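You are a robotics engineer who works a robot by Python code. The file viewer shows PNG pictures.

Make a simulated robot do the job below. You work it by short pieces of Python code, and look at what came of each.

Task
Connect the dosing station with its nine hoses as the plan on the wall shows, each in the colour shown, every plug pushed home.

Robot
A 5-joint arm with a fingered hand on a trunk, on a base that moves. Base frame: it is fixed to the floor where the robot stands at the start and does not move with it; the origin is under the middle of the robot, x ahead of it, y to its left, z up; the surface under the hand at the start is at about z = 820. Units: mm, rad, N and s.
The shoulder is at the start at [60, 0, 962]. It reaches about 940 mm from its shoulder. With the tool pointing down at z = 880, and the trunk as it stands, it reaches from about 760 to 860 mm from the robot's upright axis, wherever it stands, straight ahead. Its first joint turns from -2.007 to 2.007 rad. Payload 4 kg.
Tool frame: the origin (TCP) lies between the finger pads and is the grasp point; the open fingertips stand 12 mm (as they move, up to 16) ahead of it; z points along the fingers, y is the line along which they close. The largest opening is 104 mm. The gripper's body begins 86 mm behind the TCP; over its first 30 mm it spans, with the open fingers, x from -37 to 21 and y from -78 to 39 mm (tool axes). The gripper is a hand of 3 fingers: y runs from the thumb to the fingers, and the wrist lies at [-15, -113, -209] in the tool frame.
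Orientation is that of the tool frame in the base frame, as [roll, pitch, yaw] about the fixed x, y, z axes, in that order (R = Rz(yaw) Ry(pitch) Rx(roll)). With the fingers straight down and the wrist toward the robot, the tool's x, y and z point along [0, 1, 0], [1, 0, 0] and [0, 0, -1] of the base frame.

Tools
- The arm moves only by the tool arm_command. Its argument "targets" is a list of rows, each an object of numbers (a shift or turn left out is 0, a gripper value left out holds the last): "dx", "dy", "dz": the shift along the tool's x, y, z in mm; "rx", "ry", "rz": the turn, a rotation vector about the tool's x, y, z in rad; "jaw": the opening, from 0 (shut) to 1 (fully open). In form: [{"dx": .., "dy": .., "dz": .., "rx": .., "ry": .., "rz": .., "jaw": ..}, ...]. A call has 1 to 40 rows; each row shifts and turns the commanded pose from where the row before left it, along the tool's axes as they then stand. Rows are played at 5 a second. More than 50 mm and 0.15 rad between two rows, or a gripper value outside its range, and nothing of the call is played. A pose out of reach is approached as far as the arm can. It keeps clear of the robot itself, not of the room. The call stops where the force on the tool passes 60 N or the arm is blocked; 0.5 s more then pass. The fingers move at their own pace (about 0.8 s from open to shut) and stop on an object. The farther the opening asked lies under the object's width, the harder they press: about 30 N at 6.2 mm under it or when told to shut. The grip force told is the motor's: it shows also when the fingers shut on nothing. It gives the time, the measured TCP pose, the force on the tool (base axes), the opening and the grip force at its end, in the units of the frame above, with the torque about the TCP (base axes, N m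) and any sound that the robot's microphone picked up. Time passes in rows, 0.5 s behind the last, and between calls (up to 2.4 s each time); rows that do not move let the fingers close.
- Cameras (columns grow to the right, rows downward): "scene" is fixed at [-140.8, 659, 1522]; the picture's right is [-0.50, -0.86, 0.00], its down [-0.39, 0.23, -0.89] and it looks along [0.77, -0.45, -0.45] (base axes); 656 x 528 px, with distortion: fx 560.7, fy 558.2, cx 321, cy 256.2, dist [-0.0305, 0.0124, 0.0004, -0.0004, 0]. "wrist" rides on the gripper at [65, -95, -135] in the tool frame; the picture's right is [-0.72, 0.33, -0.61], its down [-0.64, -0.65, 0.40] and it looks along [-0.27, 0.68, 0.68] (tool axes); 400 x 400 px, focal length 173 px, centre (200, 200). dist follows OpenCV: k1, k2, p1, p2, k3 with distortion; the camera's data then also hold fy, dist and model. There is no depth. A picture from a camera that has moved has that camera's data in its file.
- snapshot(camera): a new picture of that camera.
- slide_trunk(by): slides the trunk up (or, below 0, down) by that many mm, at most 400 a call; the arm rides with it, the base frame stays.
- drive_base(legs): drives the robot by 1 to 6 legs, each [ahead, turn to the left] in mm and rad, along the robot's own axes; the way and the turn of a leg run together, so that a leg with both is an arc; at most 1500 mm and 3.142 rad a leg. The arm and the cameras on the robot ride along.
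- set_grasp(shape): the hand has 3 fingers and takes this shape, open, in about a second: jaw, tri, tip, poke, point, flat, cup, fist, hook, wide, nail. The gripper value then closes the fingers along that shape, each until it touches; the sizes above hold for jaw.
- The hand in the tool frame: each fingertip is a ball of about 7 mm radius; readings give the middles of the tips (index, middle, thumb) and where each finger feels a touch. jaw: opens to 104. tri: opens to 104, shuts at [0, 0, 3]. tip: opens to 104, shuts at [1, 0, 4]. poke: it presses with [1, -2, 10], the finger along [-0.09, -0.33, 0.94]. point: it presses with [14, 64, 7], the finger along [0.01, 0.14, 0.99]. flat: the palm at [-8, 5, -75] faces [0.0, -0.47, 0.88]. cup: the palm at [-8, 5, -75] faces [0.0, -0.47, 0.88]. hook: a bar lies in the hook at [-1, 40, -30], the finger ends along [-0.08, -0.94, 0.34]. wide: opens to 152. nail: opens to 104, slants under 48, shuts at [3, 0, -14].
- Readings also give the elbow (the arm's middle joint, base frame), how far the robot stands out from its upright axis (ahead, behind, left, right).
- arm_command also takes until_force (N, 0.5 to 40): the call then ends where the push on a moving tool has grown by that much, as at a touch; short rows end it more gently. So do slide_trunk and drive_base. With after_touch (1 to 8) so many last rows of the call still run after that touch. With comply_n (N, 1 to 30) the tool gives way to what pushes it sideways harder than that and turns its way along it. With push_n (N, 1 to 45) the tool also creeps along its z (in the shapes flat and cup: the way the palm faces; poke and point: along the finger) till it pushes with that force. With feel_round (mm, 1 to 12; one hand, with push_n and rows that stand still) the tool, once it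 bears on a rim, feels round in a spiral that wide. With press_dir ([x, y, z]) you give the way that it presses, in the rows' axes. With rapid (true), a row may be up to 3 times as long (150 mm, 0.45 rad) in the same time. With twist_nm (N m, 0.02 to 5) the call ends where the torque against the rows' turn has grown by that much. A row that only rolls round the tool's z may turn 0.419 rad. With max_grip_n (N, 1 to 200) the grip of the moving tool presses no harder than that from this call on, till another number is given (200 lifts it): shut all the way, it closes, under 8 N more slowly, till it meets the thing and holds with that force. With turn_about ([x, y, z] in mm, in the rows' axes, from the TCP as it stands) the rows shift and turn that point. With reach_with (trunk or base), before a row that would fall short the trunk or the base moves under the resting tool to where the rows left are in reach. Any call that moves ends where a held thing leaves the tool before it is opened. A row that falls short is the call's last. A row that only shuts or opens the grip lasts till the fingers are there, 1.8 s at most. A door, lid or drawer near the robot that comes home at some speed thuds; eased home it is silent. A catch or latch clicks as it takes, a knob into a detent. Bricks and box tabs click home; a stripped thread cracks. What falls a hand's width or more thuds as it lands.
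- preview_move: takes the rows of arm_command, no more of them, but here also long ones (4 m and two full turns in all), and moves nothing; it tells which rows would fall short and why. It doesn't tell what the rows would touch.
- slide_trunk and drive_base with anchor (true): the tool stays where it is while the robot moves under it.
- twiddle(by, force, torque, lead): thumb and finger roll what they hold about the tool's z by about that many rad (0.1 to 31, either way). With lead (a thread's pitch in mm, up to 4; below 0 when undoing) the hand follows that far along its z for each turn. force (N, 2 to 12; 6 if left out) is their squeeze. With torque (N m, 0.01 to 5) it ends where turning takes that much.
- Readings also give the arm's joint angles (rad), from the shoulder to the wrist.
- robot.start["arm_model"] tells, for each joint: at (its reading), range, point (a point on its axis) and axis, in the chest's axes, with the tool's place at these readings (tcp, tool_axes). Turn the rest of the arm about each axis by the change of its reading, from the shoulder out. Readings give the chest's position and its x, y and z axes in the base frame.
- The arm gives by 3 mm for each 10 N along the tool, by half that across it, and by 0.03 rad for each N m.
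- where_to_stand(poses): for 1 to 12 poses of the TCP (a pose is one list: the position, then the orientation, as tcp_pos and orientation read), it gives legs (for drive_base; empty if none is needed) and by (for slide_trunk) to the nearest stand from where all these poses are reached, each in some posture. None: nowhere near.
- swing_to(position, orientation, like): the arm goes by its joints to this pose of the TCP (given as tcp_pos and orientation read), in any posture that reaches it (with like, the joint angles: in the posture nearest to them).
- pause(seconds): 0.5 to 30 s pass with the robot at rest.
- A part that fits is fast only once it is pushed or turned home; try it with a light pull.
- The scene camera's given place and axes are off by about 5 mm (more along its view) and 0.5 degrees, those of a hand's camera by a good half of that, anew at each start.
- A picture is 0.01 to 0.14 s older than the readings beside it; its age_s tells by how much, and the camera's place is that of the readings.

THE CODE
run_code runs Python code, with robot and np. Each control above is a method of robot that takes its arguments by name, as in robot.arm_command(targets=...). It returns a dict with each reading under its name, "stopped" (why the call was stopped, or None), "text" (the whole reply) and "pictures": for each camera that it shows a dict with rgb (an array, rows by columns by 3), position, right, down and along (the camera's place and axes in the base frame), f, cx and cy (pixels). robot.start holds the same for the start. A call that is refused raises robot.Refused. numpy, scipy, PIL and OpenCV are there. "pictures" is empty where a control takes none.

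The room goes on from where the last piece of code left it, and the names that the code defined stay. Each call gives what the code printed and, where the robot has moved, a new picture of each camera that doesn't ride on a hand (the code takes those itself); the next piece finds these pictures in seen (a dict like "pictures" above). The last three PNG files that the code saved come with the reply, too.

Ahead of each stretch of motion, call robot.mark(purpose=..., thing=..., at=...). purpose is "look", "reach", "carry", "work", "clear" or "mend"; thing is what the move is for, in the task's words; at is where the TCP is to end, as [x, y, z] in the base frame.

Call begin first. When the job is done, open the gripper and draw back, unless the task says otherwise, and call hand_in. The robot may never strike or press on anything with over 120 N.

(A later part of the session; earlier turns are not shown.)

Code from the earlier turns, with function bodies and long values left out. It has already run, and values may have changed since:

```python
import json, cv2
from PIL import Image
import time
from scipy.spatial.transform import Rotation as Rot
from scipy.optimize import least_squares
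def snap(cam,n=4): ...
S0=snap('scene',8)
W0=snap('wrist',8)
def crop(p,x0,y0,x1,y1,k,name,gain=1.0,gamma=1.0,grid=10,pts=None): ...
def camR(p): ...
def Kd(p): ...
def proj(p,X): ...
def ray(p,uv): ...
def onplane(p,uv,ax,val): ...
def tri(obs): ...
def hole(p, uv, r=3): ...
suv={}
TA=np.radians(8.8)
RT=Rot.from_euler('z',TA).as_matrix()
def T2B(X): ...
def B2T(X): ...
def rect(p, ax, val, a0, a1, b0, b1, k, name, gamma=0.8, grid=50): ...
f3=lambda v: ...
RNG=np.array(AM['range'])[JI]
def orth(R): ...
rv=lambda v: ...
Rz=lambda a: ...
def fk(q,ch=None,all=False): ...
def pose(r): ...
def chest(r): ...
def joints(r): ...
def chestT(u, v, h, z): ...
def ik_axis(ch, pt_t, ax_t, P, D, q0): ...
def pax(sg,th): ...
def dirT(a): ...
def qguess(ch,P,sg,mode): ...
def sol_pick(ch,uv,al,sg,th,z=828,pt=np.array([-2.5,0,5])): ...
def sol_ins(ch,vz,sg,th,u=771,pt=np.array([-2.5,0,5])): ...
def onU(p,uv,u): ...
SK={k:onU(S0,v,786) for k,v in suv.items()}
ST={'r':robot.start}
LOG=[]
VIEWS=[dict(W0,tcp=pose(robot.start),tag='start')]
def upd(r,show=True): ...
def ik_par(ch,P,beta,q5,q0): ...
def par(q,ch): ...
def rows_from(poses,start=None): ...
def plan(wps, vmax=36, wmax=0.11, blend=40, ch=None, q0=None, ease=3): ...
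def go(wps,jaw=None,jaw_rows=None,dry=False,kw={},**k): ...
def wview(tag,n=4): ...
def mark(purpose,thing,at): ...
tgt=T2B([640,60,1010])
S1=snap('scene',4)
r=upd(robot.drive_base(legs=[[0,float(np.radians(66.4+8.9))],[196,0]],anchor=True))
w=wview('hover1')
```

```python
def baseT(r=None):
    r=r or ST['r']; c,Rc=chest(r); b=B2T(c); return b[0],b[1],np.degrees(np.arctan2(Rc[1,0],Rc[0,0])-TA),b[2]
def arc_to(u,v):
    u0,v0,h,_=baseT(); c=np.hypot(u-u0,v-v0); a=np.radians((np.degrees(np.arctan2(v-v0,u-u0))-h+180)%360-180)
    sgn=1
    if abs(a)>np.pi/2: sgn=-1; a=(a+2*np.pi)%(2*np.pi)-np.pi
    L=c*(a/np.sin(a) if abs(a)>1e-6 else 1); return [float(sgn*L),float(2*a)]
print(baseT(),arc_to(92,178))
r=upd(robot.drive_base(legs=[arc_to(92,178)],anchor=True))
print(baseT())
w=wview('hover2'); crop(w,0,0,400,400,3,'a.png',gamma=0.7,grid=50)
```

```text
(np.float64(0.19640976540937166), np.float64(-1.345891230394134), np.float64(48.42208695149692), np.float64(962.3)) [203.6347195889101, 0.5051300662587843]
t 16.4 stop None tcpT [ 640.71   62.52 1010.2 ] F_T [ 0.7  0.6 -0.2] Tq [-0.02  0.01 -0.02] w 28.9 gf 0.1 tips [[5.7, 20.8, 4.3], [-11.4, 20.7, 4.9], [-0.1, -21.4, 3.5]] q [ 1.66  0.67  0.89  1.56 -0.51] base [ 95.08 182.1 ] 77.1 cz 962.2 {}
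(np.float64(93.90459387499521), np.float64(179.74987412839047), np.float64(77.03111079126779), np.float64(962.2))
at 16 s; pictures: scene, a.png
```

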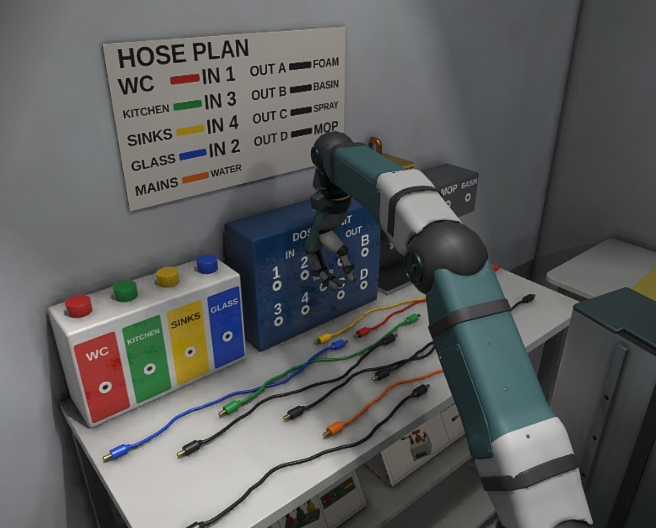

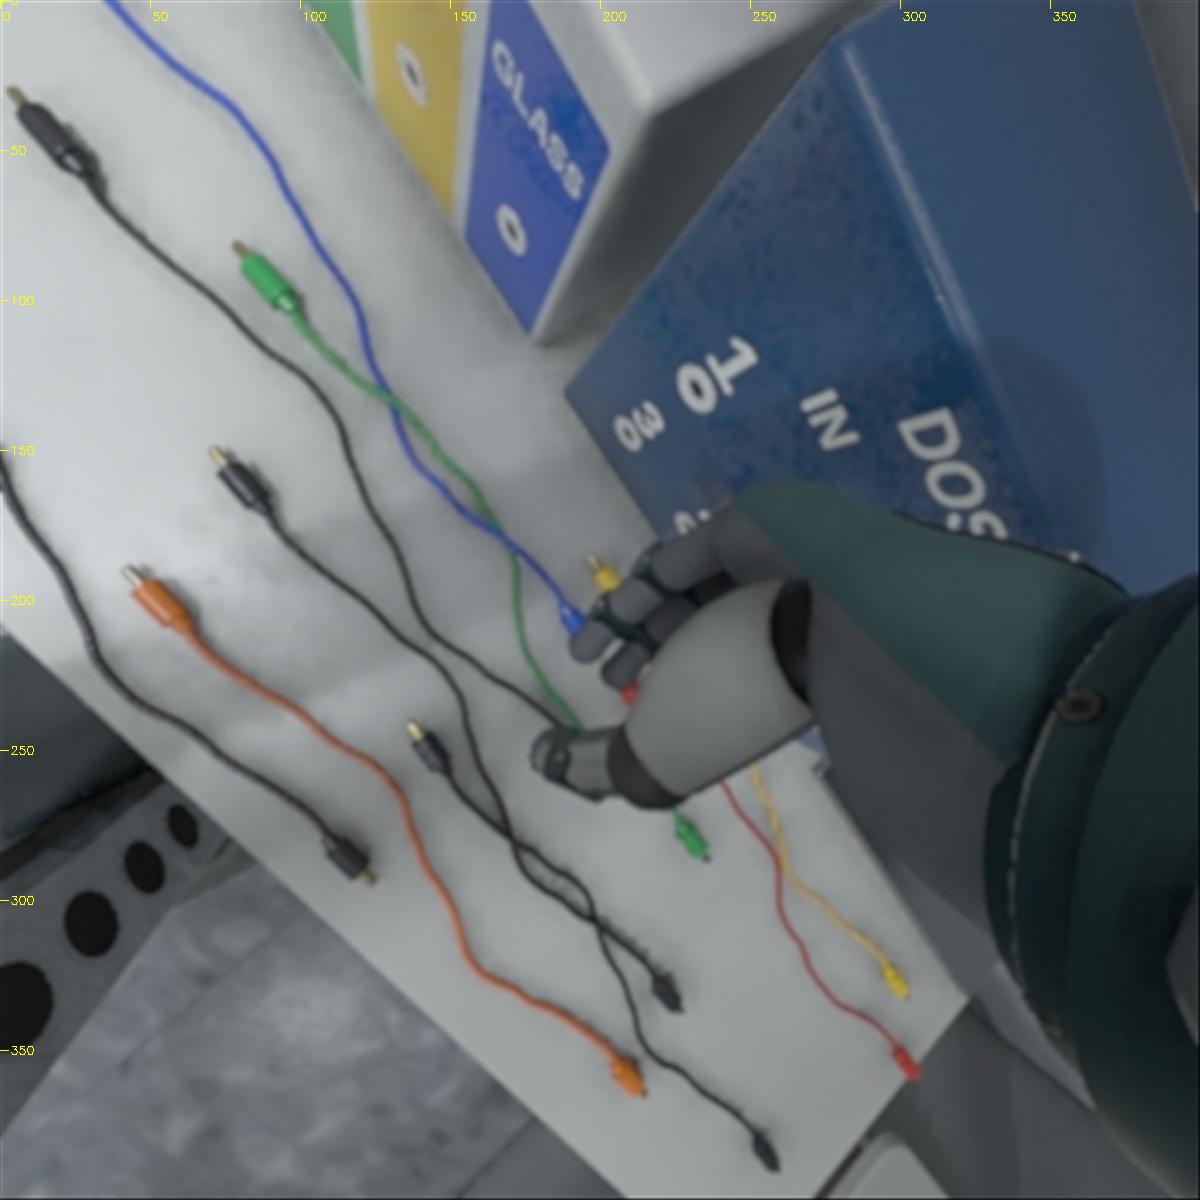

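```python
from scipy.ndimage import gaussian_filter
def patch_rays(p,x0,y0,x1,y1,ss=3):
    xs=x0-0.5+(np.arange((x1-x0)*ss)+0.5)/ss; ys=y0-0.5+(np.arange((y1-y0)*ss)+0.5)/ss
    X,Y=np.meshgrid(xs,ys); K,d=Kd(p)
    n=cv2.undistortPoints(np.stack([X,Y],-1).reshape(-1,1,2),K,d).reshape(-1,2)
    v=np.c_[n,np.ones(len(n))]@camR(p).T; v/=np.linalg.norm(v,axis=1)[:,None]
    return v,X.shape
def down(a,shape,ss,sig):
    a=a.reshape(shape+(-1,)); a=gaussian_filter(a,(sig*ss,sig*ss,0),mode='nearest')
    return a.reshape(shape[0]//ss,ss,shape[1]//ss,ss,-1).mean((1,3))
def bbox(p,pts,m):
    uv=proj(p,pts); H,Wd=p['rgb'].shape[:2]
    return max(0,int(uv[:,0].min()-m)),max(0,int(uv[:,1].min()-m)),min(Wd,int(uv[:,0].max()+m+1)),min(H,int(uv[:,1].max()+m+1))
SIG=lambda p:0.55 if p['f']>300 else 0.85
RING=[11.3,4.2]
def fit_ring(p,C,free=False,mask=None,rmax=16,search=0):
    # C in table frame; returns fitted centre (table frame, on the same u), pixel, rms
    C=np.array(C,float); a=np.linspace(0,2*np.pi,16)
    x0,y0,x1,y1=bbox(p,T2B(C+np.c_[0*a,np.cos(a),np.sin(a)]*(rmax+search)),3); ss=3
    v,sh=patch_rays(p,x0,y0,x1,y1,ss); o=B2T(p['position']); v=B2T(v)
    P=(o+v*((C[0]-o[0])/v[:,0])[:,None])[:,1:]
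    img=p['rgb'][y0:y1,x0:x1].reshape(-1,3); Pc=down(P,sh,ss,0.01).reshape(-1,2)
    ok=np.ones(len(img),bool) if mask is None else mask[y0:y1,x0:x1].ravel()
    def res(x,c0):
        m=(np.linalg.norm(Pc-c0,axis=1)<rmax)&ok
        d=np.linalg.norm(P-x[:2],axis=1); ro,ri=(x[2],x[3]) if len(x)>2 else RING
        B=np.stack([np.clip((ro-d)/0.8+.5,0,1),np.clip((ri-d)/0.8+.5,0,1)],-1)
        B=down(B,sh,ss,SIG(p)).reshape(-1,2); A=np.c_[np.ones(len(B)),B][m]
        co=np.linalg.lstsq(A,img[m],rcond=None)[0]; res.co=co; return (A@co-img[m]).ravel()
    c=C[1:].copy()
    if search:
        best=None
        for dv in np.arange(-search,search+.1,2):
            for dz in np.arange(-search,search+.1,2):
                cc=C[1:]+[dv,dz]; e=res(cc,cc); m=(np.linalg.norm(Pc-cc,axis=1)<rmax)&ok
                sc=np.mean(e**2)/(np.mean(np.var(img[m],0))+1e-9)+(0 if res.co[1].sum()>0 and res.co[2].sum()<0 else 9)
                if best is None or sc<best[0]: best=(sc,cc)
        c=best[1]
    for it in range(2):
        s_=least_squares(res,np.r_[c,RING] if free else c,args=(c.copy(),),diff_step=None,x_scale=1,jac='3-point',loss='soft_l1',f_scale=15,max_nfev=15); c=s_.x[:2]
    X=np.r_[C[0],c]; return X,proj(p,T2B(X))[0],float(np.sqrt(np.mean(s_.fun**2))),s_.x[2:]
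PL=dict(rb=7.5,lb=24.,rp=3.4,lp=14.,rr=4.6,lr=8.,rh=3.0)
def cyl(o,v,c,a,r,s0,s1):
    w=o-c; va=v@a; wa=w@a; vp=v-va[:,None]*a; wp=w-wa*a
    A=(vp*vp).sum(1); B=vp@wp; Cc=wp@wp-r*r; D=B*B-A*Cc; sq=np.sqrt(np.maximum(D,0))
    t0=(-B-sq)/A; t1=(-B+sq)/A; va=np.where(abs(va)<1e-9,1e-9,va)
    ta=(s0-wa)/va; tb=(s1-wa)/va; tl=np.minimum(ta,tb); th=np.maximum(ta,tb)
    t=np.maximum(t0,tl); hit=(D>0)&(t<np.minimum(t1,th))
    n=np.where((t0>tl)[:,None],(wp+t[:,None]*vp)/r,-np.sign(va)[:,None]*a)
    return np.where(hit,t,np.inf),n
def sph(o,v,c,r):
    w=o-c; B=v@w; D=B*B-(w@w-r*r); t=-B-np.sqrt(np.maximum(D,0))
    return np.where(D>0,t,np.inf),(w+t[:,None]*v)/r
def plug_basis(o,v,c,a,d=None):
    d=d or PL; h=d['lb']/2
    parts=[cyl(o,v,c,a,d['rb'],-h,h),cyl(o,v,c,a,d['rr'],-h-d['lr'],-h),cyl(o,v,c,a,d['rh'],-h-d['lr']-8,-h),cyl(o,v,c,a,d['rp'],h,h+d['lp']-d['rp']),sph(o,v,c+a*(h+d['lp']-d['rp']),d['rp'])]
    T=np.stack([x[0] for x in parts]); i=T.argmin(0); hit=np.isfinite(T.min(0)); N=np.stack([x[1] for x in parts])[i,np.arange(len(i))]; N=np.nan_to_num(N)
    b=(hit&(i<3))*1.; pn=(hit&(i>=3))*1.
    return np.c_[b,b[:,None]*N,pn,pn*N[:,2]],T.min(0)
def fit_plug(p,c,al,mask=None,dims=False,search=0,m=4):
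    # c table frame (z fixed), al deg
    c=np.array(c,float); o=np.array(p['position'],float)
    for it in range(2):
        a=dirT(al); cb=T2B(c); sr=search if it==0 else 0
        pts=[cb+a*s_+np.array(e)*(7.5+sr) for s_ in(-17,22) for e in ([1,0,0],[-1,0,0],[0,1,0],[0,-1,0],[0,0,1],[0,0,-1])]
        x0,y0,x1,y1=bbox(p,pts,m); ss=4; v,sh=patch_rays(p,x0,y0,x1,y1,ss)
        img=p['rgb'][y0:y1,x0:x1].reshape(-1,3); yy,xx=np.mgrid[y0:y1,x0:x1]; G=np.c_[np.ones(xx.size),xx.ravel()-xx.mean(),yy.ravel()-yy.mean()]
        def near(c,al,rad):
            B,_=plug_basis(o,v,T2B(c),dirT(al),dict(PL,rh=0.01)); cov=down(B[:,[0,4]],sh,ss,0.01).sum(-1)>0.3
            k=cv2.dilate(cov.astype(np.uint8),cv2.getStructuringElement(cv2.MORPH_ELLIPSE,(2*rad+1,2*rad+1)))>0
            if mask is not None: k&=mask[y0:y1,x0:x1]
            return k.ravel()
        def res(x,ok):
            d=dict(PL,rb=x[3],lb=x[4],rp=x[5],lp=x[6]) if len(x)>3 else PL
            cc=T2B([x[0],x[1],c[2]]); aa=dirT(x[2]); B,_=plug_basis(o,v,cc,aa,d)
            # soft shadow on the table under the plug
            zt=c[2]-PL['rb']; Pt=o+v*((zt-o[2])/v[:,2])[:,None]-cc; s_=np.clip(Pt@aa,-18,16); dd=np.linalg.norm((Pt-s_[:,None]*aa)[:,:2],axis=1)
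            bg=1-B[:,0]-B[:,4]; B=np.c_[B,bg*np.exp(-(dd/7)**2)]
            A=np.c_[G,down(B,sh,ss,SIG(p)).reshape(len(G),-1)][ok]
            co=np.linalg.lstsq(A,img[ok],rcond=None)[0]; return (A@co-img[ok]).ravel()
        x=np.r_[c[:2],al]
        if sr:
            ok=near(c,al,3+int(sr*p['f']/np.linalg.norm(cb-o)))
            g=np.arange(-sr,sr+.1,3); x=min((np.r_[c[0]+du,c[1]+dv,al] for du in g for dv in g),key=lambda x:np.sum(res(x,ok)**2))
        ok=near(np.r_[x[:2],c[2]],x[2],3)
        if dims: x=np.r_[x,PL['rb'],PL['lb'],PL['rp'],PL['lp']]
        st=np.array([.4,.4,1.5,.3,.5,.3,.5])[:len(x)]
        for k in range(7):
            r0=res(x,ok); J=np.stack([(res(x+np.eye(len(x))[j]*st[j],ok)-res(x-np.eye(len(x))[j]*st[j],ok))/2 for j in range(len(x))],1)
            wt=1/np.sqrt(1+(r0/15)**2); dx=-np.linalg.lstsq(J*wt[:,None],r0*wt,rcond=None)[0]; dx=np.clip(dx,-4,4); x=x+dx*st
            if abs(dx).max()<0.08: break
        c[:2]=x[:2]; al=x[2]
    return c,al,proj(p,T2B(c))[0],float(np.sqrt(np.mean(r0**2))),x[3:]
t0=time.time()
for k in SK: print(k,fit_ring(S0,SK[k],free=True))
PG={'yL':(734,38,93),'yR':(738,-440,-85),'rL':(699,-45,92),'rR':(697,-520,-85),'bL':(693,506,90),'bR':(696,25,-88),'gL':(669,307,97),'gR':(666,-168,-85),'k1L':(625,408,91),'k1R':(641,-68,-86),'k2L':(586,225,90),'k2R':(576,-255,-88),'k3L':(567,25,90),'k3R':(549,-455,-88),'oL':(512,192,92),'oR':(514,-288,-88),'k4R':(486,2,-88)}
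for k in ['bL','gL','k1L','k2L','oL','k4R','bR']: print(k,fit_plug(S0,[*PG[k][:2],827.5],PG[k][2],dims=True))
print(time.time()-t0)
```

```text
WC (array([786.  , 482.45, 890.51]), array([104.89, 386.79]), 11.102237705380041, array([11.24,  4.77]))
KITCHEN (array([786.  , 401.46, 890.7 ]), array([149.19, 368.38]), 8.019929450266627, array([11.22,  4.73]))
SINKS (array([786.  , 320.57, 891.1 ]), array([189.76, 351.42]), 5.68364496647221, array([11.21,  4.43]))
GLASS (array([786.  , 239.53, 891.24]), array([227.16, 335.89]), 8.496231730031605, array([11.21,  4.92]))
1 (array([786.  , 118.32, 962.67]), array([276.54, 285.18]), 9.824117140525676, array([11.15,  5.04]))
2 (array([786.  ,  47.43, 962.95]), array([304.29, 274.59]), 8.893098440198989, array([11.31,  4.92]))
3 (array([786.  , 117.91, 876.45]), array([278.17, 320.84]), 9.052195429493853, array([11.09,  5.15]))
4 (array([786.  ,  47.23, 876.92]), array([304.89, 309.39]), 9.762591146001219, array([11.32,  5.2 ]))
WATER (array([786.  ,  -3.45, 917.5 ]), array([323.04, 285.87]), 10.64022600302118, array([11.38,  6.35]))
A (array([786.  , -53.9 , 963.36]), array([340.84, 260.65]), 7.925040536472144, array([11.35,  4.95]))
B (array([ 786.  , -124.82,  963.62]), array([364.46, 251.64]), 8.080857437480482, array([11.01,  5.29]))
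C (array([786.  , -54.33, 877.01]), array([340.38, 294.4 ]), 10.017057477127963, array([11.32,  4.96]))
D (array([ 786.  , -125.17,  877.6 ]), array([363.3 , 284.51]), 8.914520456080606, array([11.21,  5.11]))
MAINS (array([ 786.  , -240.73, 1098.71]), array([403.66, 184.65]), 5.31705484258623, array([10.95,  4.61]))
SPRAY (array([ 786.  , -246.33, 1009.64]), array([402.85, 219.95]), 6.553982925671406, array([10.92,  5.23]))
FOAM (array([ 786.  , -327.03, 1009.78]), array([425.75, 211.85]), 7.30750869907696, array([11.16,  5.04]))
MOP (array([ 786.  , -408.39, 1010.14]), array([447.31, 204.15]), 8.20954373091419, array([11.14,  5.24]))
BASIN (array([ 786.  , -489.51, 1010.54]), array([467.43, 196.95]), 6.434468897891476, array([11.58,  4.65]))
bL (array([693.72, 505.95, 827.5 ]), np.float64(90.68874783794433), array([117.93, 451.39]), 25.12367904305162, array([ 8.  , 23.37,  3.86, 14.08]))
gL (array([669.39, 308.01, 827.5 ]), np.float64(96.06692713523529), array([230.15, 407.5 ]), 16.334442439351072, array([ 8.41, 23.92,  3.62, 13.99]))
k1L (array([627.28, 409.1 , 827.5 ]), np.float64(91.08935937018235), array([190.38, 447.37]), 22.732977470064096, array([ 7.85, 23.64,  3.94, 13.26]))
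k2L (array([586.34, 225.17, 827.5 ]), np.float64(88.01621265357359), array([294.64, 412.26]), 17.4501344706907, array([ 8.05, 23.14,  3.26, 13.41]))
oL (array([511.06, 196.61, 827.5 ]), np.float64(88.47495748161332), array([334.22, 428.5 ]), 14.261979181393357, array([ 8.37, 24.68,  3.01, 12.59]))
k4R (array([485.26,   8.99, 827.5 ]), np.float64(-89.99118128372729), array([419.45, 390.71]), 11.097681650662773, array([ 8.34, 23.77,  3.54, 14.65]))
bR (array([694.31,  31.28, 827.5 ]), np.float64(-95.07265470015555), array([337.78, 344.6 ]), 8.731659971363301, array([ 8.48, 23.66,  3.07, 13.36]))
37.726460218429565
at 16 s; pictures: none, as the robot has not moved
```

```python
PL.update(rb=8.0,lb=24.,rp=3.5,lp=14.); RING=[11.2,4.8]
OBS=[]  # (view index or 'S', name, uv, weight)
PGF={}
for k,(u,v,a) in PG.items():
    c,al,uv,e,_=fit_plug(S0,[u,v,828],a,search=6); PGF[k]=np.r_[c,al]; OBS.append(('S',k,uv)); print(k,c,round(al,1),round(e,1))
for k in SK:
    X,uv,e,_=fit_ring(S0,SK[k]); SK[k]=X; OBS.append(('S',k,uv))
ims=[]
for w in VIEWS[:2]:
    pts=np.vstack([proj(w,T2B(PGF[k][:3])) for k in PGF]+[proj(w,T2B(SK[k])) for k in SK])
    ims.append(crop(w,0,0,400,400,2.4,None,gamma=0.7,grid=50,pts=pts))
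Image.fromarray(np.hstack(ims)).save('a.png')
```

```text
yL [730.36  41.48 828.  ] 88.3 10.7
yR [ 735.54 -436.6   828.  ] -90.6 7.4
rL [695.61 -39.89 828.  ] 86.2 11.1
rR [ 696.43 -516.99  828.  ] -89.5 14.8
bL [693.12 505.93 828.  ] 90.6 25.4
bR [694.    31.88 828.  ] -95.1 9.0
gL [668.94 308.24 828.  ] 96.2 16.4
gR [ 664.98 -164.15  828.  ] -90.7 7.0
k1L [626.69 409.04 828.  ] 91.2 22.6
k1R [643.17 -65.26 828.  ] -93.5 17.8
k2L [585.84 225.01 828.  ] 87.9 17.5
k2R [ 575.39 -249.64  828.  ] -95.8 11.0
k3L [571.26  19.08 828.  ] 92.2 23.9
k3R [ 548.33 -448.71  828.  ] -94.2 11.5
oL [510.68 197.08 828.  ] 89.2 14.1
oR [ 512.01 -278.33  828.  ] -91.5 13.7
k4R [485.     9.06 828.  ] -90.2 11.1
at 16 s; pictures: a.png
```

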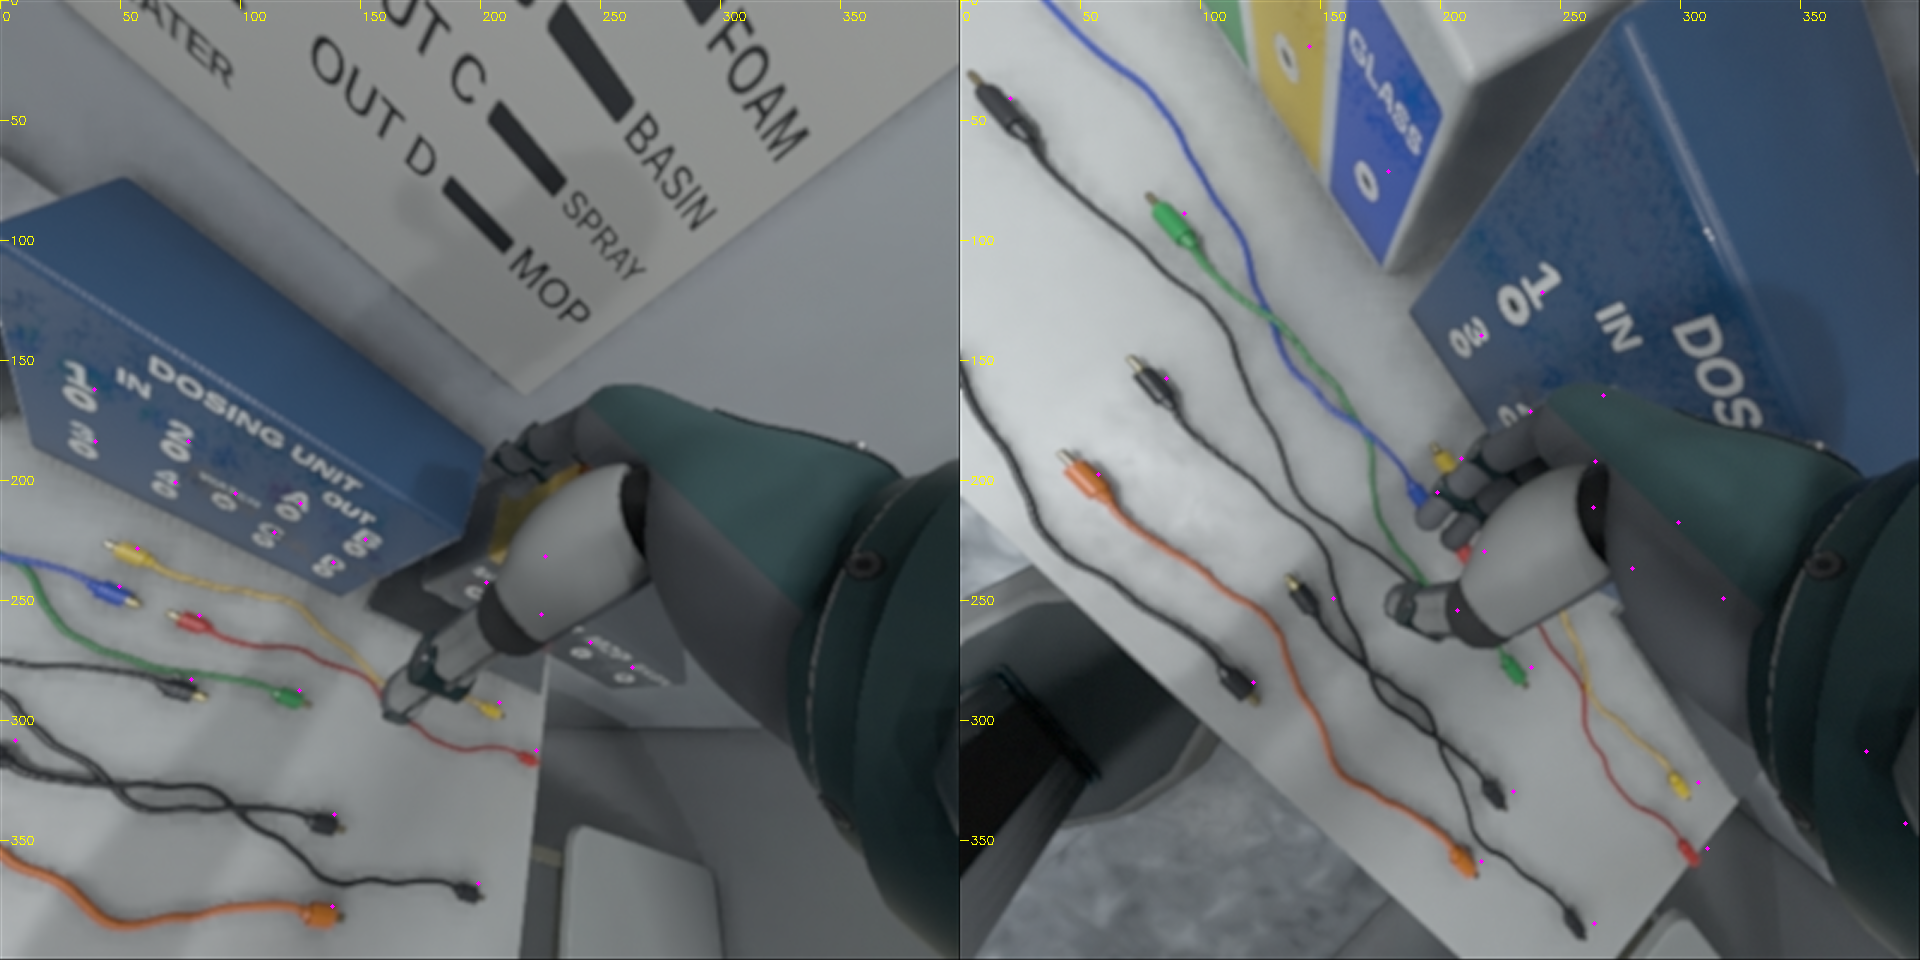

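```python
CAL=dict(s=np.zeros(6),w=np.zeros(6))
def cs(p,x=None):
    x=CAL['s'] if x is None else x; q=dict(p); b=p.get('raw') or {k:p[k] for k in('position','right','down','along')}; q['raw']=b
    R=camR(b)@rv(x[3:]*1e-3); q['position']=np.array(b['position'])+x[:3]; q['right'],q['down'],q['along']=R.T; return q
def cw(p,x=None,e=None):
    x=CAL['w'] if x is None else x; q=dict(p); b=p.get('raw') or {k:p[k] for k in('position','right','down','along')}; q['raw']=b
    R0_=camR(b); R=R0_@rv(x[3:]*1e-3); pos=np.array(b['position'])+R0_@x[:3]
    if e is not None:
        E=rv(e[3:]*1e-3); t=p['tcp'][0]; R=E@R; pos=t+E@(pos-t)+e[:3]
    q['position']=pos; q['right'],q['down'],q['along']=R.T; return q
GRP={k:(0 if k in('WC','KITCHEN','SINKS','GLASS') else 2 if k in('SPRAY','FOAM','MOP','BASIN') else 3 if k=='MAINS' else 1) for k in SK}
WORLD=dict(u=np.array([786.,786,786,786]),sl=0.,zt=820.)
EXTRA=[]
def bundle(obs,verbose=True):
    sk=list(SK); pg=[k for k in PGF if sum(o[1]==k for o in obs)>0]; vs=sorted({o[0] for o in obs if o[0]!='S'})
    x0=np.r_[CAL['s'],CAL['w'],WORLD['u'],WORLD['sl'],WORLD['zt'],np.concatenate([SK[k][1:] for k in sk]),np.concatenate([PGF[k][:2] for k in pg]),np.zeros(6*len(vs))]
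    def unpack(x):
        X={}; i=18
        for k in sk: X[k]=np.array([x[12+GRP[k]]+x[16]*1e-3*x[i],x[i],x[i+1]]); i+=2
        for k in pg: X[k]=np.array([x[i],x[i+1],x[17]+8]); i+=2
        return X,{v:x[i+6*j:i+6*j+6] for j,v in enumerate(vs)}
    by={v:[o for o in obs if o[0]==v] for v in ['S']+vs}
    def f(x,det=False):
        X,E=unpack(x); out=[];D={}
        for v,os_ in by.items():
            cam=cs(S0,x[:6]) if v=='S' else cw(VIEWS[v],x[6:12],E[v])
            r=proj(cam,T2B([X[o[1]] for o in os_]))-np.array([o[2] for o in os_]); D[v]=r
            sg=np.array([(0.15 if o[1] in SK else 0.4) if v=='S' else (0.25 if o[1] in SK else 0.4) for o in os_])
            out.append((r/sg[:,None]).ravel())
        out+=[x[:3]/6,x[3:6]/9,x[6:9]/3,x[9:12]/5,[(x[17]-820)/5],(x[12:16]-x[13])/np.array([1,1,1,3])]
        for v in vs: out+=[E[v][:3]/0.4,E[v][3:]/1.2]
        for rowk in (['WC','KITCHEN','SINKS','GLASS'],['1','2','A','B'],['3','4','C','D'],['SPRAY','FOAM','MOP','BASIN']):
            z=np.array([X[k][2] for k in rowk]); out.append((z-z.mean())/0.1)
        for a,b in(('1','3'),('2','4'),('A','C'),('B','D')): out.append([(X[a][1]-X[b][1])/0.1])
        for g in EXTRA: out.append(g(x,X))
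        return D if det else np.concatenate(out)
    s_=least_squares(f,x0,loss='soft_l1',f_scale=1.5,diff_step=None,x_scale=1); x=s_.x
    X,E=unpack(x); CAL['s']=x[:6].copy(); CAL['w']=x[6:12].copy(); WORLD.update(u=x[12:16].copy(),sl=x[16],zt=x[17],E=E)
    for k in sk: SK[k]=X[k]
    for k in pg: PGF[k][:3]=X[k]
    sd=np.sqrt(np.diag(np.linalg.pinv(s_.jac.T@s_.jac)))
    print('scene',x[:6],'wrist',x[6:12],'+-',sd[6:12],'\nu',x[12:16],'+-',sd[13],'slope',x[16],'zt',x[17],'+-',sd[17],'sd GLASS',sd[18+6:18+8])
    if verbose:
        for v,r in f(x,True).items(): print(v,'rms',np.sqrt((r**2).mean()).round(2),E.get(v,''),[(o[1],tuple(q.round(1))) for o,q in zip(by[v],r) if np.abs(q).max()>0.8])
man=[(0,k,(a/2.4,b/2.4)) for k,(a,b) in {'yL':(130,554),'bR':(112,594),'rL':(191,622),'gR':(290,697),'k1R':(178,689),'k2R':(325,824),'oR':(321,916),'k3R':(468,891),'rR':(528,759),'yR':(491,710),'1':(80,398),'2':(175,450),'3':(83,449),'B':(355,549),'D':(324,571),'MOP':(581,653),'BASIN':(624,678)}.items()]
man+=[(1,k,(a/3,b/3)) for k,(a,b) in {'k1L':(43,130),'gL':(265,276),'k2L':(240,483),'oL':(156,599),'k4R':(348,858),'gR':(692,838),'k2R':(668,992),'oR':(628,1076),'k3R':(768,1155),'rR':(910,1066),'yR':(899,982),'SINKS':(408,72),'GLASS':(508,227),'1':(692,382),'3':(625,431)}.items()]
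bundle(OBS+man)
```

```text
scene [-4.47 -0.52  2.03 -4.37  6.52  3.61] wrist [ 5.75  1.72 -5.02 -4.51 -0.63 -1.45] +- [2.77 2.34 2.78 2.2  2.52 2.81] 
u [770.39 770.14 769.44 770.14] +- 3.2294318123889183 slope 7.407980177579144 zt 819.1554271976524 +- 3.5881579226889837 sd GLASS [3.37 3.3 ]
S rms 0.22  [('k1L', (np.float64(-1.1), np.float64(0.8)))]
0 rms 0.17 [-0.17  0.23  0.08  0.08  0.31  0.43] []
1 rms 0.26 [ 0.19 -0.23 -0.08 -0.27 -0.19 -0.29] []
at 16 s; pictures: none, as the robot has not moved
```

```python
def add_view(i,rings=(),plugs=(),mask=None):
    global OBS
    w=cw(VIEWS[i]); OBS=[o for o in OBS if not(o[0]==i and (o[1] in rings or o[1] in plugs))]
    for k in rings:
        X,uv,e,_=fit_ring(w,SK[k],mask=mask); OBS.append((i,k,uv)); print(i,k,X-SK[k],round(e,1),end='; ')
    for k in plugs:
        c,al,uv,e,_=fit_plug(w,PGF[k][:3],PGF[k][3],mask=mask); OBS.append((i,k,uv)); print(i,k,(c-PGF[k][:3])[:2],round(al,1),round(e,1),end='; ')
    print()
add_view(0,['1','2','3','4','WATER','A','B','C','D','MOP','BASIN'],['yL','bR','rL','gR','k1R','k2R','oR','k3R','yR'])
for i in (1,2,3): add_view(i,['SINKS','GLASS','1','3'],['k1L','gL','k2L','oL','k4R','gR','k2R','oR','k3R','yR'])
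bundle(OBS)
for k in SK: print(k,SK[k])
for k in PGF: print(k,PGF[k])
```

```text
0 1 [ 0.   -0.52  0.48] 8.1; 0 2 [ 0.   -0.18  0.61] 9.9; 0 3 [ 0.   -0.58  1.07] 6.7; 0 4 [ 0.   -0.16  1.95] 4.9; 0 WATER [0.   0.34 1.14] 8.3; 0 A [0.   0.37 0.82] 7.1; 0 B [0.   0.9  0.79] 8.5; 0 C [0.   0.28 0.08] 5.5; 0 D [0.   1.19 1.29] 7.0; 0 MOP [0.   0.56 0.75] 4.6; 0 BASIN [ 0.    0.16 -0.09] 3.3; 0 yL [ 0.75 -1.35] 90.3 6.4; 0 bR [ 0.57 -0.32] -95.0 8.4; 0 rL [ 0.46 -0.67] 90.5 6.8; 0 gR [0.44 0.48] -91.1 5.8; 0 k1R [-0.24 -2.29] -93.2 8.7; 0 k2R [0.57 1.08] -94.7 6.8; 0 oR [1.54 0.82] -91.5 6.3; 0 k3R [0.49 2.  ] -96.7 6.4; 0 yR [0.66 1.67] -92.1 4.0; 
1 SINKS [ 0.    1.07 -1.14] 5.7; 1 GLASS [ 0.    0.9  -0.67] 8.2; 1 1 [ 0.    0.91 -0.41] 10.3; 1 3 [ 0.    1.1  -0.16] 7.8; 1 k1L [ 2.5  -5.05] 94.1 13.6; 1 gL [ 0.37 -2.49] 95.2 9.0; 1 k2L [ 1.55 -0.83] 90.5 13.8; 1 oL [ 1.51 -0.94] 91.8 12.8; 1 k4R [1.38 2.81] -92.9 6.9; 1 gR [0.38 1.67] -92.0 4.1; 1 k2R [1.   3.55] -95.5 8.0; 1 oR [2.65 2.75] -93.9 9.4; 1 k3R [0.77 1.83] -97.9 5.2; 1 yR [0.44 2.76] -92.6 5.5; 
2 SINKS [ 0.   -2.23  1.94] 5.7; 2 GLASS [ 0.   -1.39  2.38] 6.3; 2 1 [ 0.  -0.8  2.2] 8.4; 2 3 [ 0.   -0.75  2.97] 5.9; 2 k1L [ 3.75 -6.54] 94.2 13.5; 2 gL [ 1.76 -4.25] 95.1 11.4; 2 k2L [ 2.45 -2.31] 90.2 13.4; 2 oL [ 2.38 -2.57] 91.4 12.7; 2 k4R [1.58 0.68] -94.5 8.3; 2 gR [ 1.31 -0.99] -92.7 4.5; 2 k2R [ 1.43 -0.88] -97.2 8.5; 2 oR [ 2.88 -0.78] -93.9 9.8; 2 k3R [ 1.01 -1.75] -98.6 7.3; 2 yR [ 1.6  -3.32] -92.8 5.4; 
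3 SINKS [ 0.   -2.36  4.06] 6.4; 3 GLASS [ 0.   -1.46  4.87] 7.0; 3 1 [0.   0.16 4.5 ] 9.1; 3 3 [0.   0.12 5.88] 6.9; 3 k1L [ 4.21 -4.88] 94.4 13.7; 3 gL [ 2.33 -2.65] 95.1 11.4; 3 k2L [ 3.12 -1.3 ] 90.5 13.1; 3 oL [ 2.84 -1.9 ] 91.5 10.9; 3 k4R [2.23 0.64] -93.4 7.5; 3 gR [ 3.17 -0.83] -94.2 5.6; 3 k2R [2.92 0.09] -96.6 8.0; 3 oR [ 4.14 -0.43] -94.2 9.5; 3 k3R [ 2.74 -2.59] -98.4 5.9; 3 yR [ 3.99 -2.16] -92.5 5.2; 
scene [-4.63 -3.14 -1.71 -3.03  2.32  5.23] wrist [ 2.68  0.78 -5.85 -1.74 -2.86 -2.16] +- [2.28 2.26 2.62 1.76 2.21 2.64] 
u [768.99 769.21 769.18 769.21] +- 2.9167549816644156 slope 5.8704964027537 zt 819.2033280510786 +- 3.421556869294368 sd GLASS [3.07 3.15]
S rms 0.12  []
0 rms 0.14 [-0.09  0.04 -0.04 -0.06  0.39 -0.16] []
1 rms 0.12 [ 1.09 -0.55  0.85 -0.67 -0.74 -0.07] []
2 rms 0.12 [ 0.05  0.6  -0.02  1.06  0.19  0.71] []
3 rms 0.1 [-0.73 -0.04 -0.61  0.01  0.45 -0.44] []
WC [771.81 481.33 894.16]
KITCHEN [771.34 401.21 894.15]
SINKS [770.87 321.15 894.15]
GLASS [770.4  241.12 894.16]
1 [769.92 120.76 964.22]
2 [769.51  50.78 964.22]
3 [769.92 120.79 878.9 ]
4 [769.51  50.78 878.92]
WATER [769.21   0.77 919.15]
A [768.92 -49.44 964.22]
B [ 768.51 -119.42  964.22]
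C [768.92 -49.44 878.9 ]
D [ 768.51 -119.42  878.92]
MAINS [ 767.83 -234.59 1097.35]
SPRAY [ 767.77 -239.77 1009.21]
FOAM [ 767.3  -319.34 1009.2 ]
MOP [ 766.83 -399.7  1009.2 ]
BASIN [ 766.36 -479.83 1009.2 ]
yL [718.23  42.29 827.2   88.33]
yR [ 718.27 -428.85  827.2   -90.58]
rL [682.79 -37.87 827.2   86.21]
rR [ 679.24 -508.11  827.2   -89.5 ]
bL [685.47 504.02 827.2   90.56]
bR [681.32  33.45 827.2  -95.12]
gL [659.52 306.97 827.2   96.18]
gR [ 651.15 -159.98  827.2   -90.7 ]
k1L [618.68 407.61 827.2   91.2 ]
k1R [628.58 -62.21 827.2  -93.53]
k2L [575.81 225.04 827.2   87.95]
k2R [ 561.36 -244.19  827.2   -95.77]
k3L [559.78  21.09 827.2   92.16]
k3R [ 533.28 -440.47  827.2   -94.22]
oL [500.77 197.57 827.2   89.2 ]
oR [ 499.43 -272.11  827.2   -91.5 ]
k4R [473.55  12.02 827.2  -90.23]
at 16 s; pictures: none, as the robot has not moved
```

```python
ch=chest(ST['r'])
for th in (15,17,19):
    for al in (-95,-92,-89): print(th,al,sol_pick(ch,PGF['bR'][:2],al,-1,th))
def tool_px(w,pts): p,R=w['tcp']; return proj(cw(w),p+np.array(pts,float)@R.T)
def draw_ball(o,cam,X,rad,x0,y0,k,col=(255,0,255)):
    uv=proj(cam,X)[0]; d=np.array(X)-cam['position']; d/=np.linalg.norm(d); a=np.cross(d,[0,0.3,1]); a/=np.linalg.norm(a); b=np.cross(d,a)
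    t=np.linspace(0,2*np.pi,24); P=proj(cam,np.array(X)+rad*(np.cos(t)[:,None]*a+np.sin(t)[:,None]*b))
    cv2.polylines(o,[((P-[x0,y0])*k).round().astype(np.int32)],True,col,1)
w=VIEWS[3]; o=crop(w,160,190,240,280,10,None,gamma=0.7); p,R=w['tcp']
for t in ST['r']['fingertips']: draw_ball(o,cw(w),p+R@np.array(t),7,160,190,10)
S2=snap('scene',4); o2=crop(S2,295,240,375,330,10,None,gamma=0.6)
for t in ST['r']['fingertips']: draw_ball(o2,cs(S2),p+R@np.array(t),7,295,240,10)
Image.fromarray(np.hstack([o,o2])).save('a.png')
```

```text
15 -95 (array([ 1.69,  0.46,  2.  , -0.27, -0.31]), np.float64(1.615260433207528e-13), np.float64(15.861540327820256))
15 -92 (array([ 1.68,  0.48,  1.85,  0.05, -0.38]), np.float64(6.112062965775337e-13), np.float64(4.457777571189351))
15 -89 (array([ 1.68,  0.51,  1.74,  0.24, -0.45]), np.float64(1.8306563628316507e-13), np.float64(-2.8101018354698013))
17 -95 (array([ 1.69,  0.48,  2.12, -0.62, -0.29]), np.float64(1.2080503835516517e-11), np.float64(27.504346481957253))
17 -92 (array([ 1.68,  0.46,  1.95, -0.17, -0.38]), np.float64(4.717586735196545e-13), np.float64(11.71194406437569))
17 -89 (array([ 1.68,  0.48,  1.83,  0.08, -0.45]), np.float64(3.852169316234018e-12), np.float64(2.6329253844168905))
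19 -95 (array([ 1.69,  0.68,  2.2 , -1.31, -0.2 ]), np.float64(2.5455511287520965e-12), np.float64(51.485322335407304))
19 -92 (array([ 1.68,  0.46,  2.06, -0.42, -0.36]), np.float64(7.048366776753053e-12), np.float64(20.237303390267265))
19 -89 (array([ 1.68,  0.46,  1.92, -0.1 , -0.44]), np.float64(1.3101975953113695e-13), np.float64(8.587898832763205))
at 16 s; pictures: a.png
```

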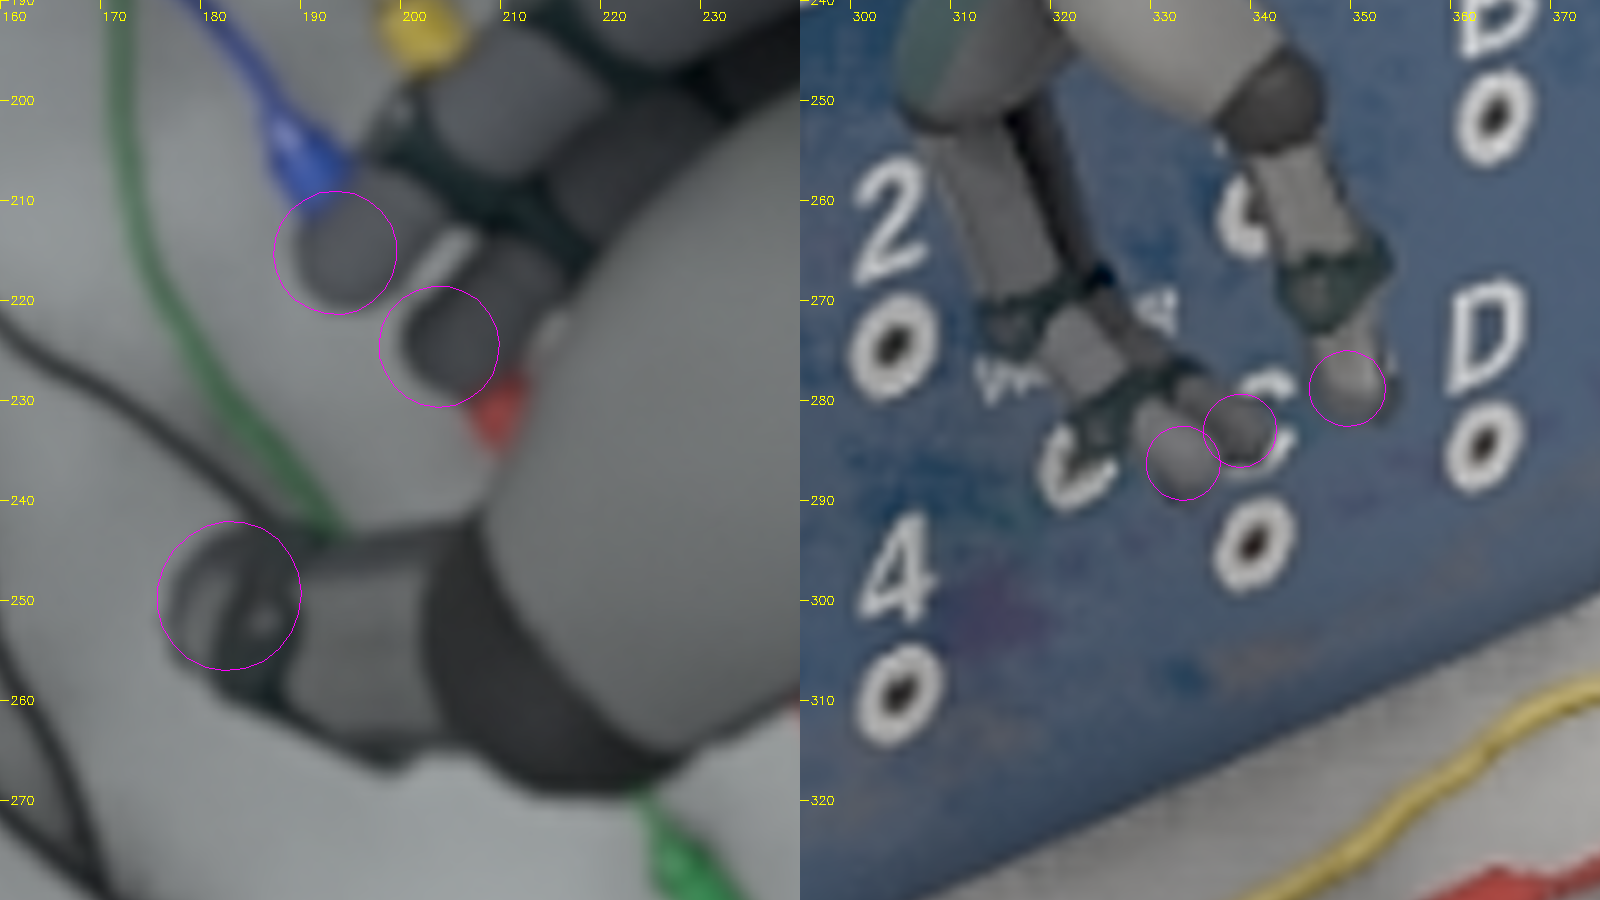

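```python
TIPS3=np.array(ST['r']['fingertips']); P3=VIEWS[3]['tcp']
def ex_tips(x,X):
    pts=P3[0]+TIPS3@P3[1].T
    a=proj(cw(VIEWS[3],x[6:12]),pts)-np.array([(194.6,214.6),(205.2,223.8),(183.8,249.3)])
    b=proj(cs(S0,x[:6]),pts)-np.array([(333.4,285.8),(339,282.7),(350.2,278.7)])
    return np.r_[a.ravel()/0.7,b.ravel()/0.8]
EXTRA.append(ex_tips); bundle(OBS,False); print(PGF['bR'],SK['GLASS'])
TIPC=np.array([[5.7,15,4.3],[-11.4,15,4.9],[-0.1,-15,3.5]])
def grasp_design(sg,th,psi,back=8.0,clear=0.3):
    p=pax(sg,th); t=np.radians(th); d=np.array([-sg*np.sin(t),0,np.cos(t)]); ps=np.radians(psi)
    dn=d*np.cos(ps)-np.array([0,1,0])*np.sin(ps)
    front=(TIPC@p).max()+back; low=(TIPC@dn).max()+7+clear
    return (front-12)*p+(low-8)*d, np.degrees(np.arcsin((low-8-TIPC@dn)/15))
def grasp_q(c,al,sg,th,ch=None,back=8.0):
    ch=ch or chest(ST['r']); psi=3
    for it in range(3):
        ct,ang=grasp_design(sg,th,psi,back); q,e,psi=sol_pick(ch,c[:2],al,sg,th,z=c[2],pt=ct)
    return q,e,psi,ct,ang
def up(w,dz,du=0,dv=0): return np.array(w)+np.r_[T2B([du,dv,dz]),0,0]
q,e,psi,ct,ang=grasp_q(PGF['bR'][:3],-90,-1,16); print(q,e,psi,ct,ang)
g=par(q,chest(ST['r']))
mark('reach','blue hose, right plug',g[:3])
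go([up(g,80,-5),up(g,35)],jaw=0.225)
def both(tag,X,rw=45,rs=25,k=None,n=4,gam=0.65,draw=None):
    w=wview(tag,n); s=snap('scene',n); ST['S']=s; ST['W']=w; out=[]
    for cam,r_ in((cw(w),rw),(cs(s),rs)):
        c=proj(cam,X)[0].round(); kk=400/r_
        o=crop(cam,c[0]-r_,c[1]-r_,c[0]+r_,c[1]+r_,kk,None,gamma=gam)
        if draw: draw(o,cam,c[0]-r_,c[1]-r_,kk)
        out.append(o[:799,:799])
    Image.fromarray(np.hstack(out)).save('b.png'); crop(w,0,0,400,400,2.5,'a.png',gamma=0.7,grid=50)
both('pre_bR',T2B(PGF['bR'][:3]))
```

```text
scene [-4.02 -3.88 -2.24 -3.49  2.16  4.73] wrist [ 1.59  1.15 -6.02 -1.69 -3.16 -2.59] +- [0.55 0.58 1.13 1.72 2.02 2.07] 
u [767.73 768.01 767.96 768.01] +- 0.9605465837275671 slope 5.443199495513766 zt 819.6755099688016 +- 1.5239954878107524 sd GLASS [0.93 1.42]
[680.21  34.12 827.68 -95.12] [769.05 241.45 894.41]
[ 1.67  0.48  1.85  0.06 -0.42] 3.348448638866605e-13 3.322926099159274 [-6.85  0.    6.26] [-2.67 13.22 -0.29]
11 rows max 25.4 0.1 every row is in reach
t 19.2 stop None tcpT [680.44  41.39 866.5 ] F_T [-0.26 -0.36 -0.8 ] Tq [-0.02 -0.03 -0.02] w 21.2 gf 0.0 tips [[6.0, 19.3, 3.7], [-11.5, 19.1, 3.9], [0.4, -20.1, 3.4]] q [ 1.67  0.42  1.82  0.15 -0.42] base [ 94.96 182.01] 77.1 cz 962.2 {"joints allow a turn about the tool's z of": [0.0, 0.0]}
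  err [ 0.47 -1.04 -0.29] [-0.2  2.6  0.5]
at 19 s; pictures: scene, b.png, a.png
```

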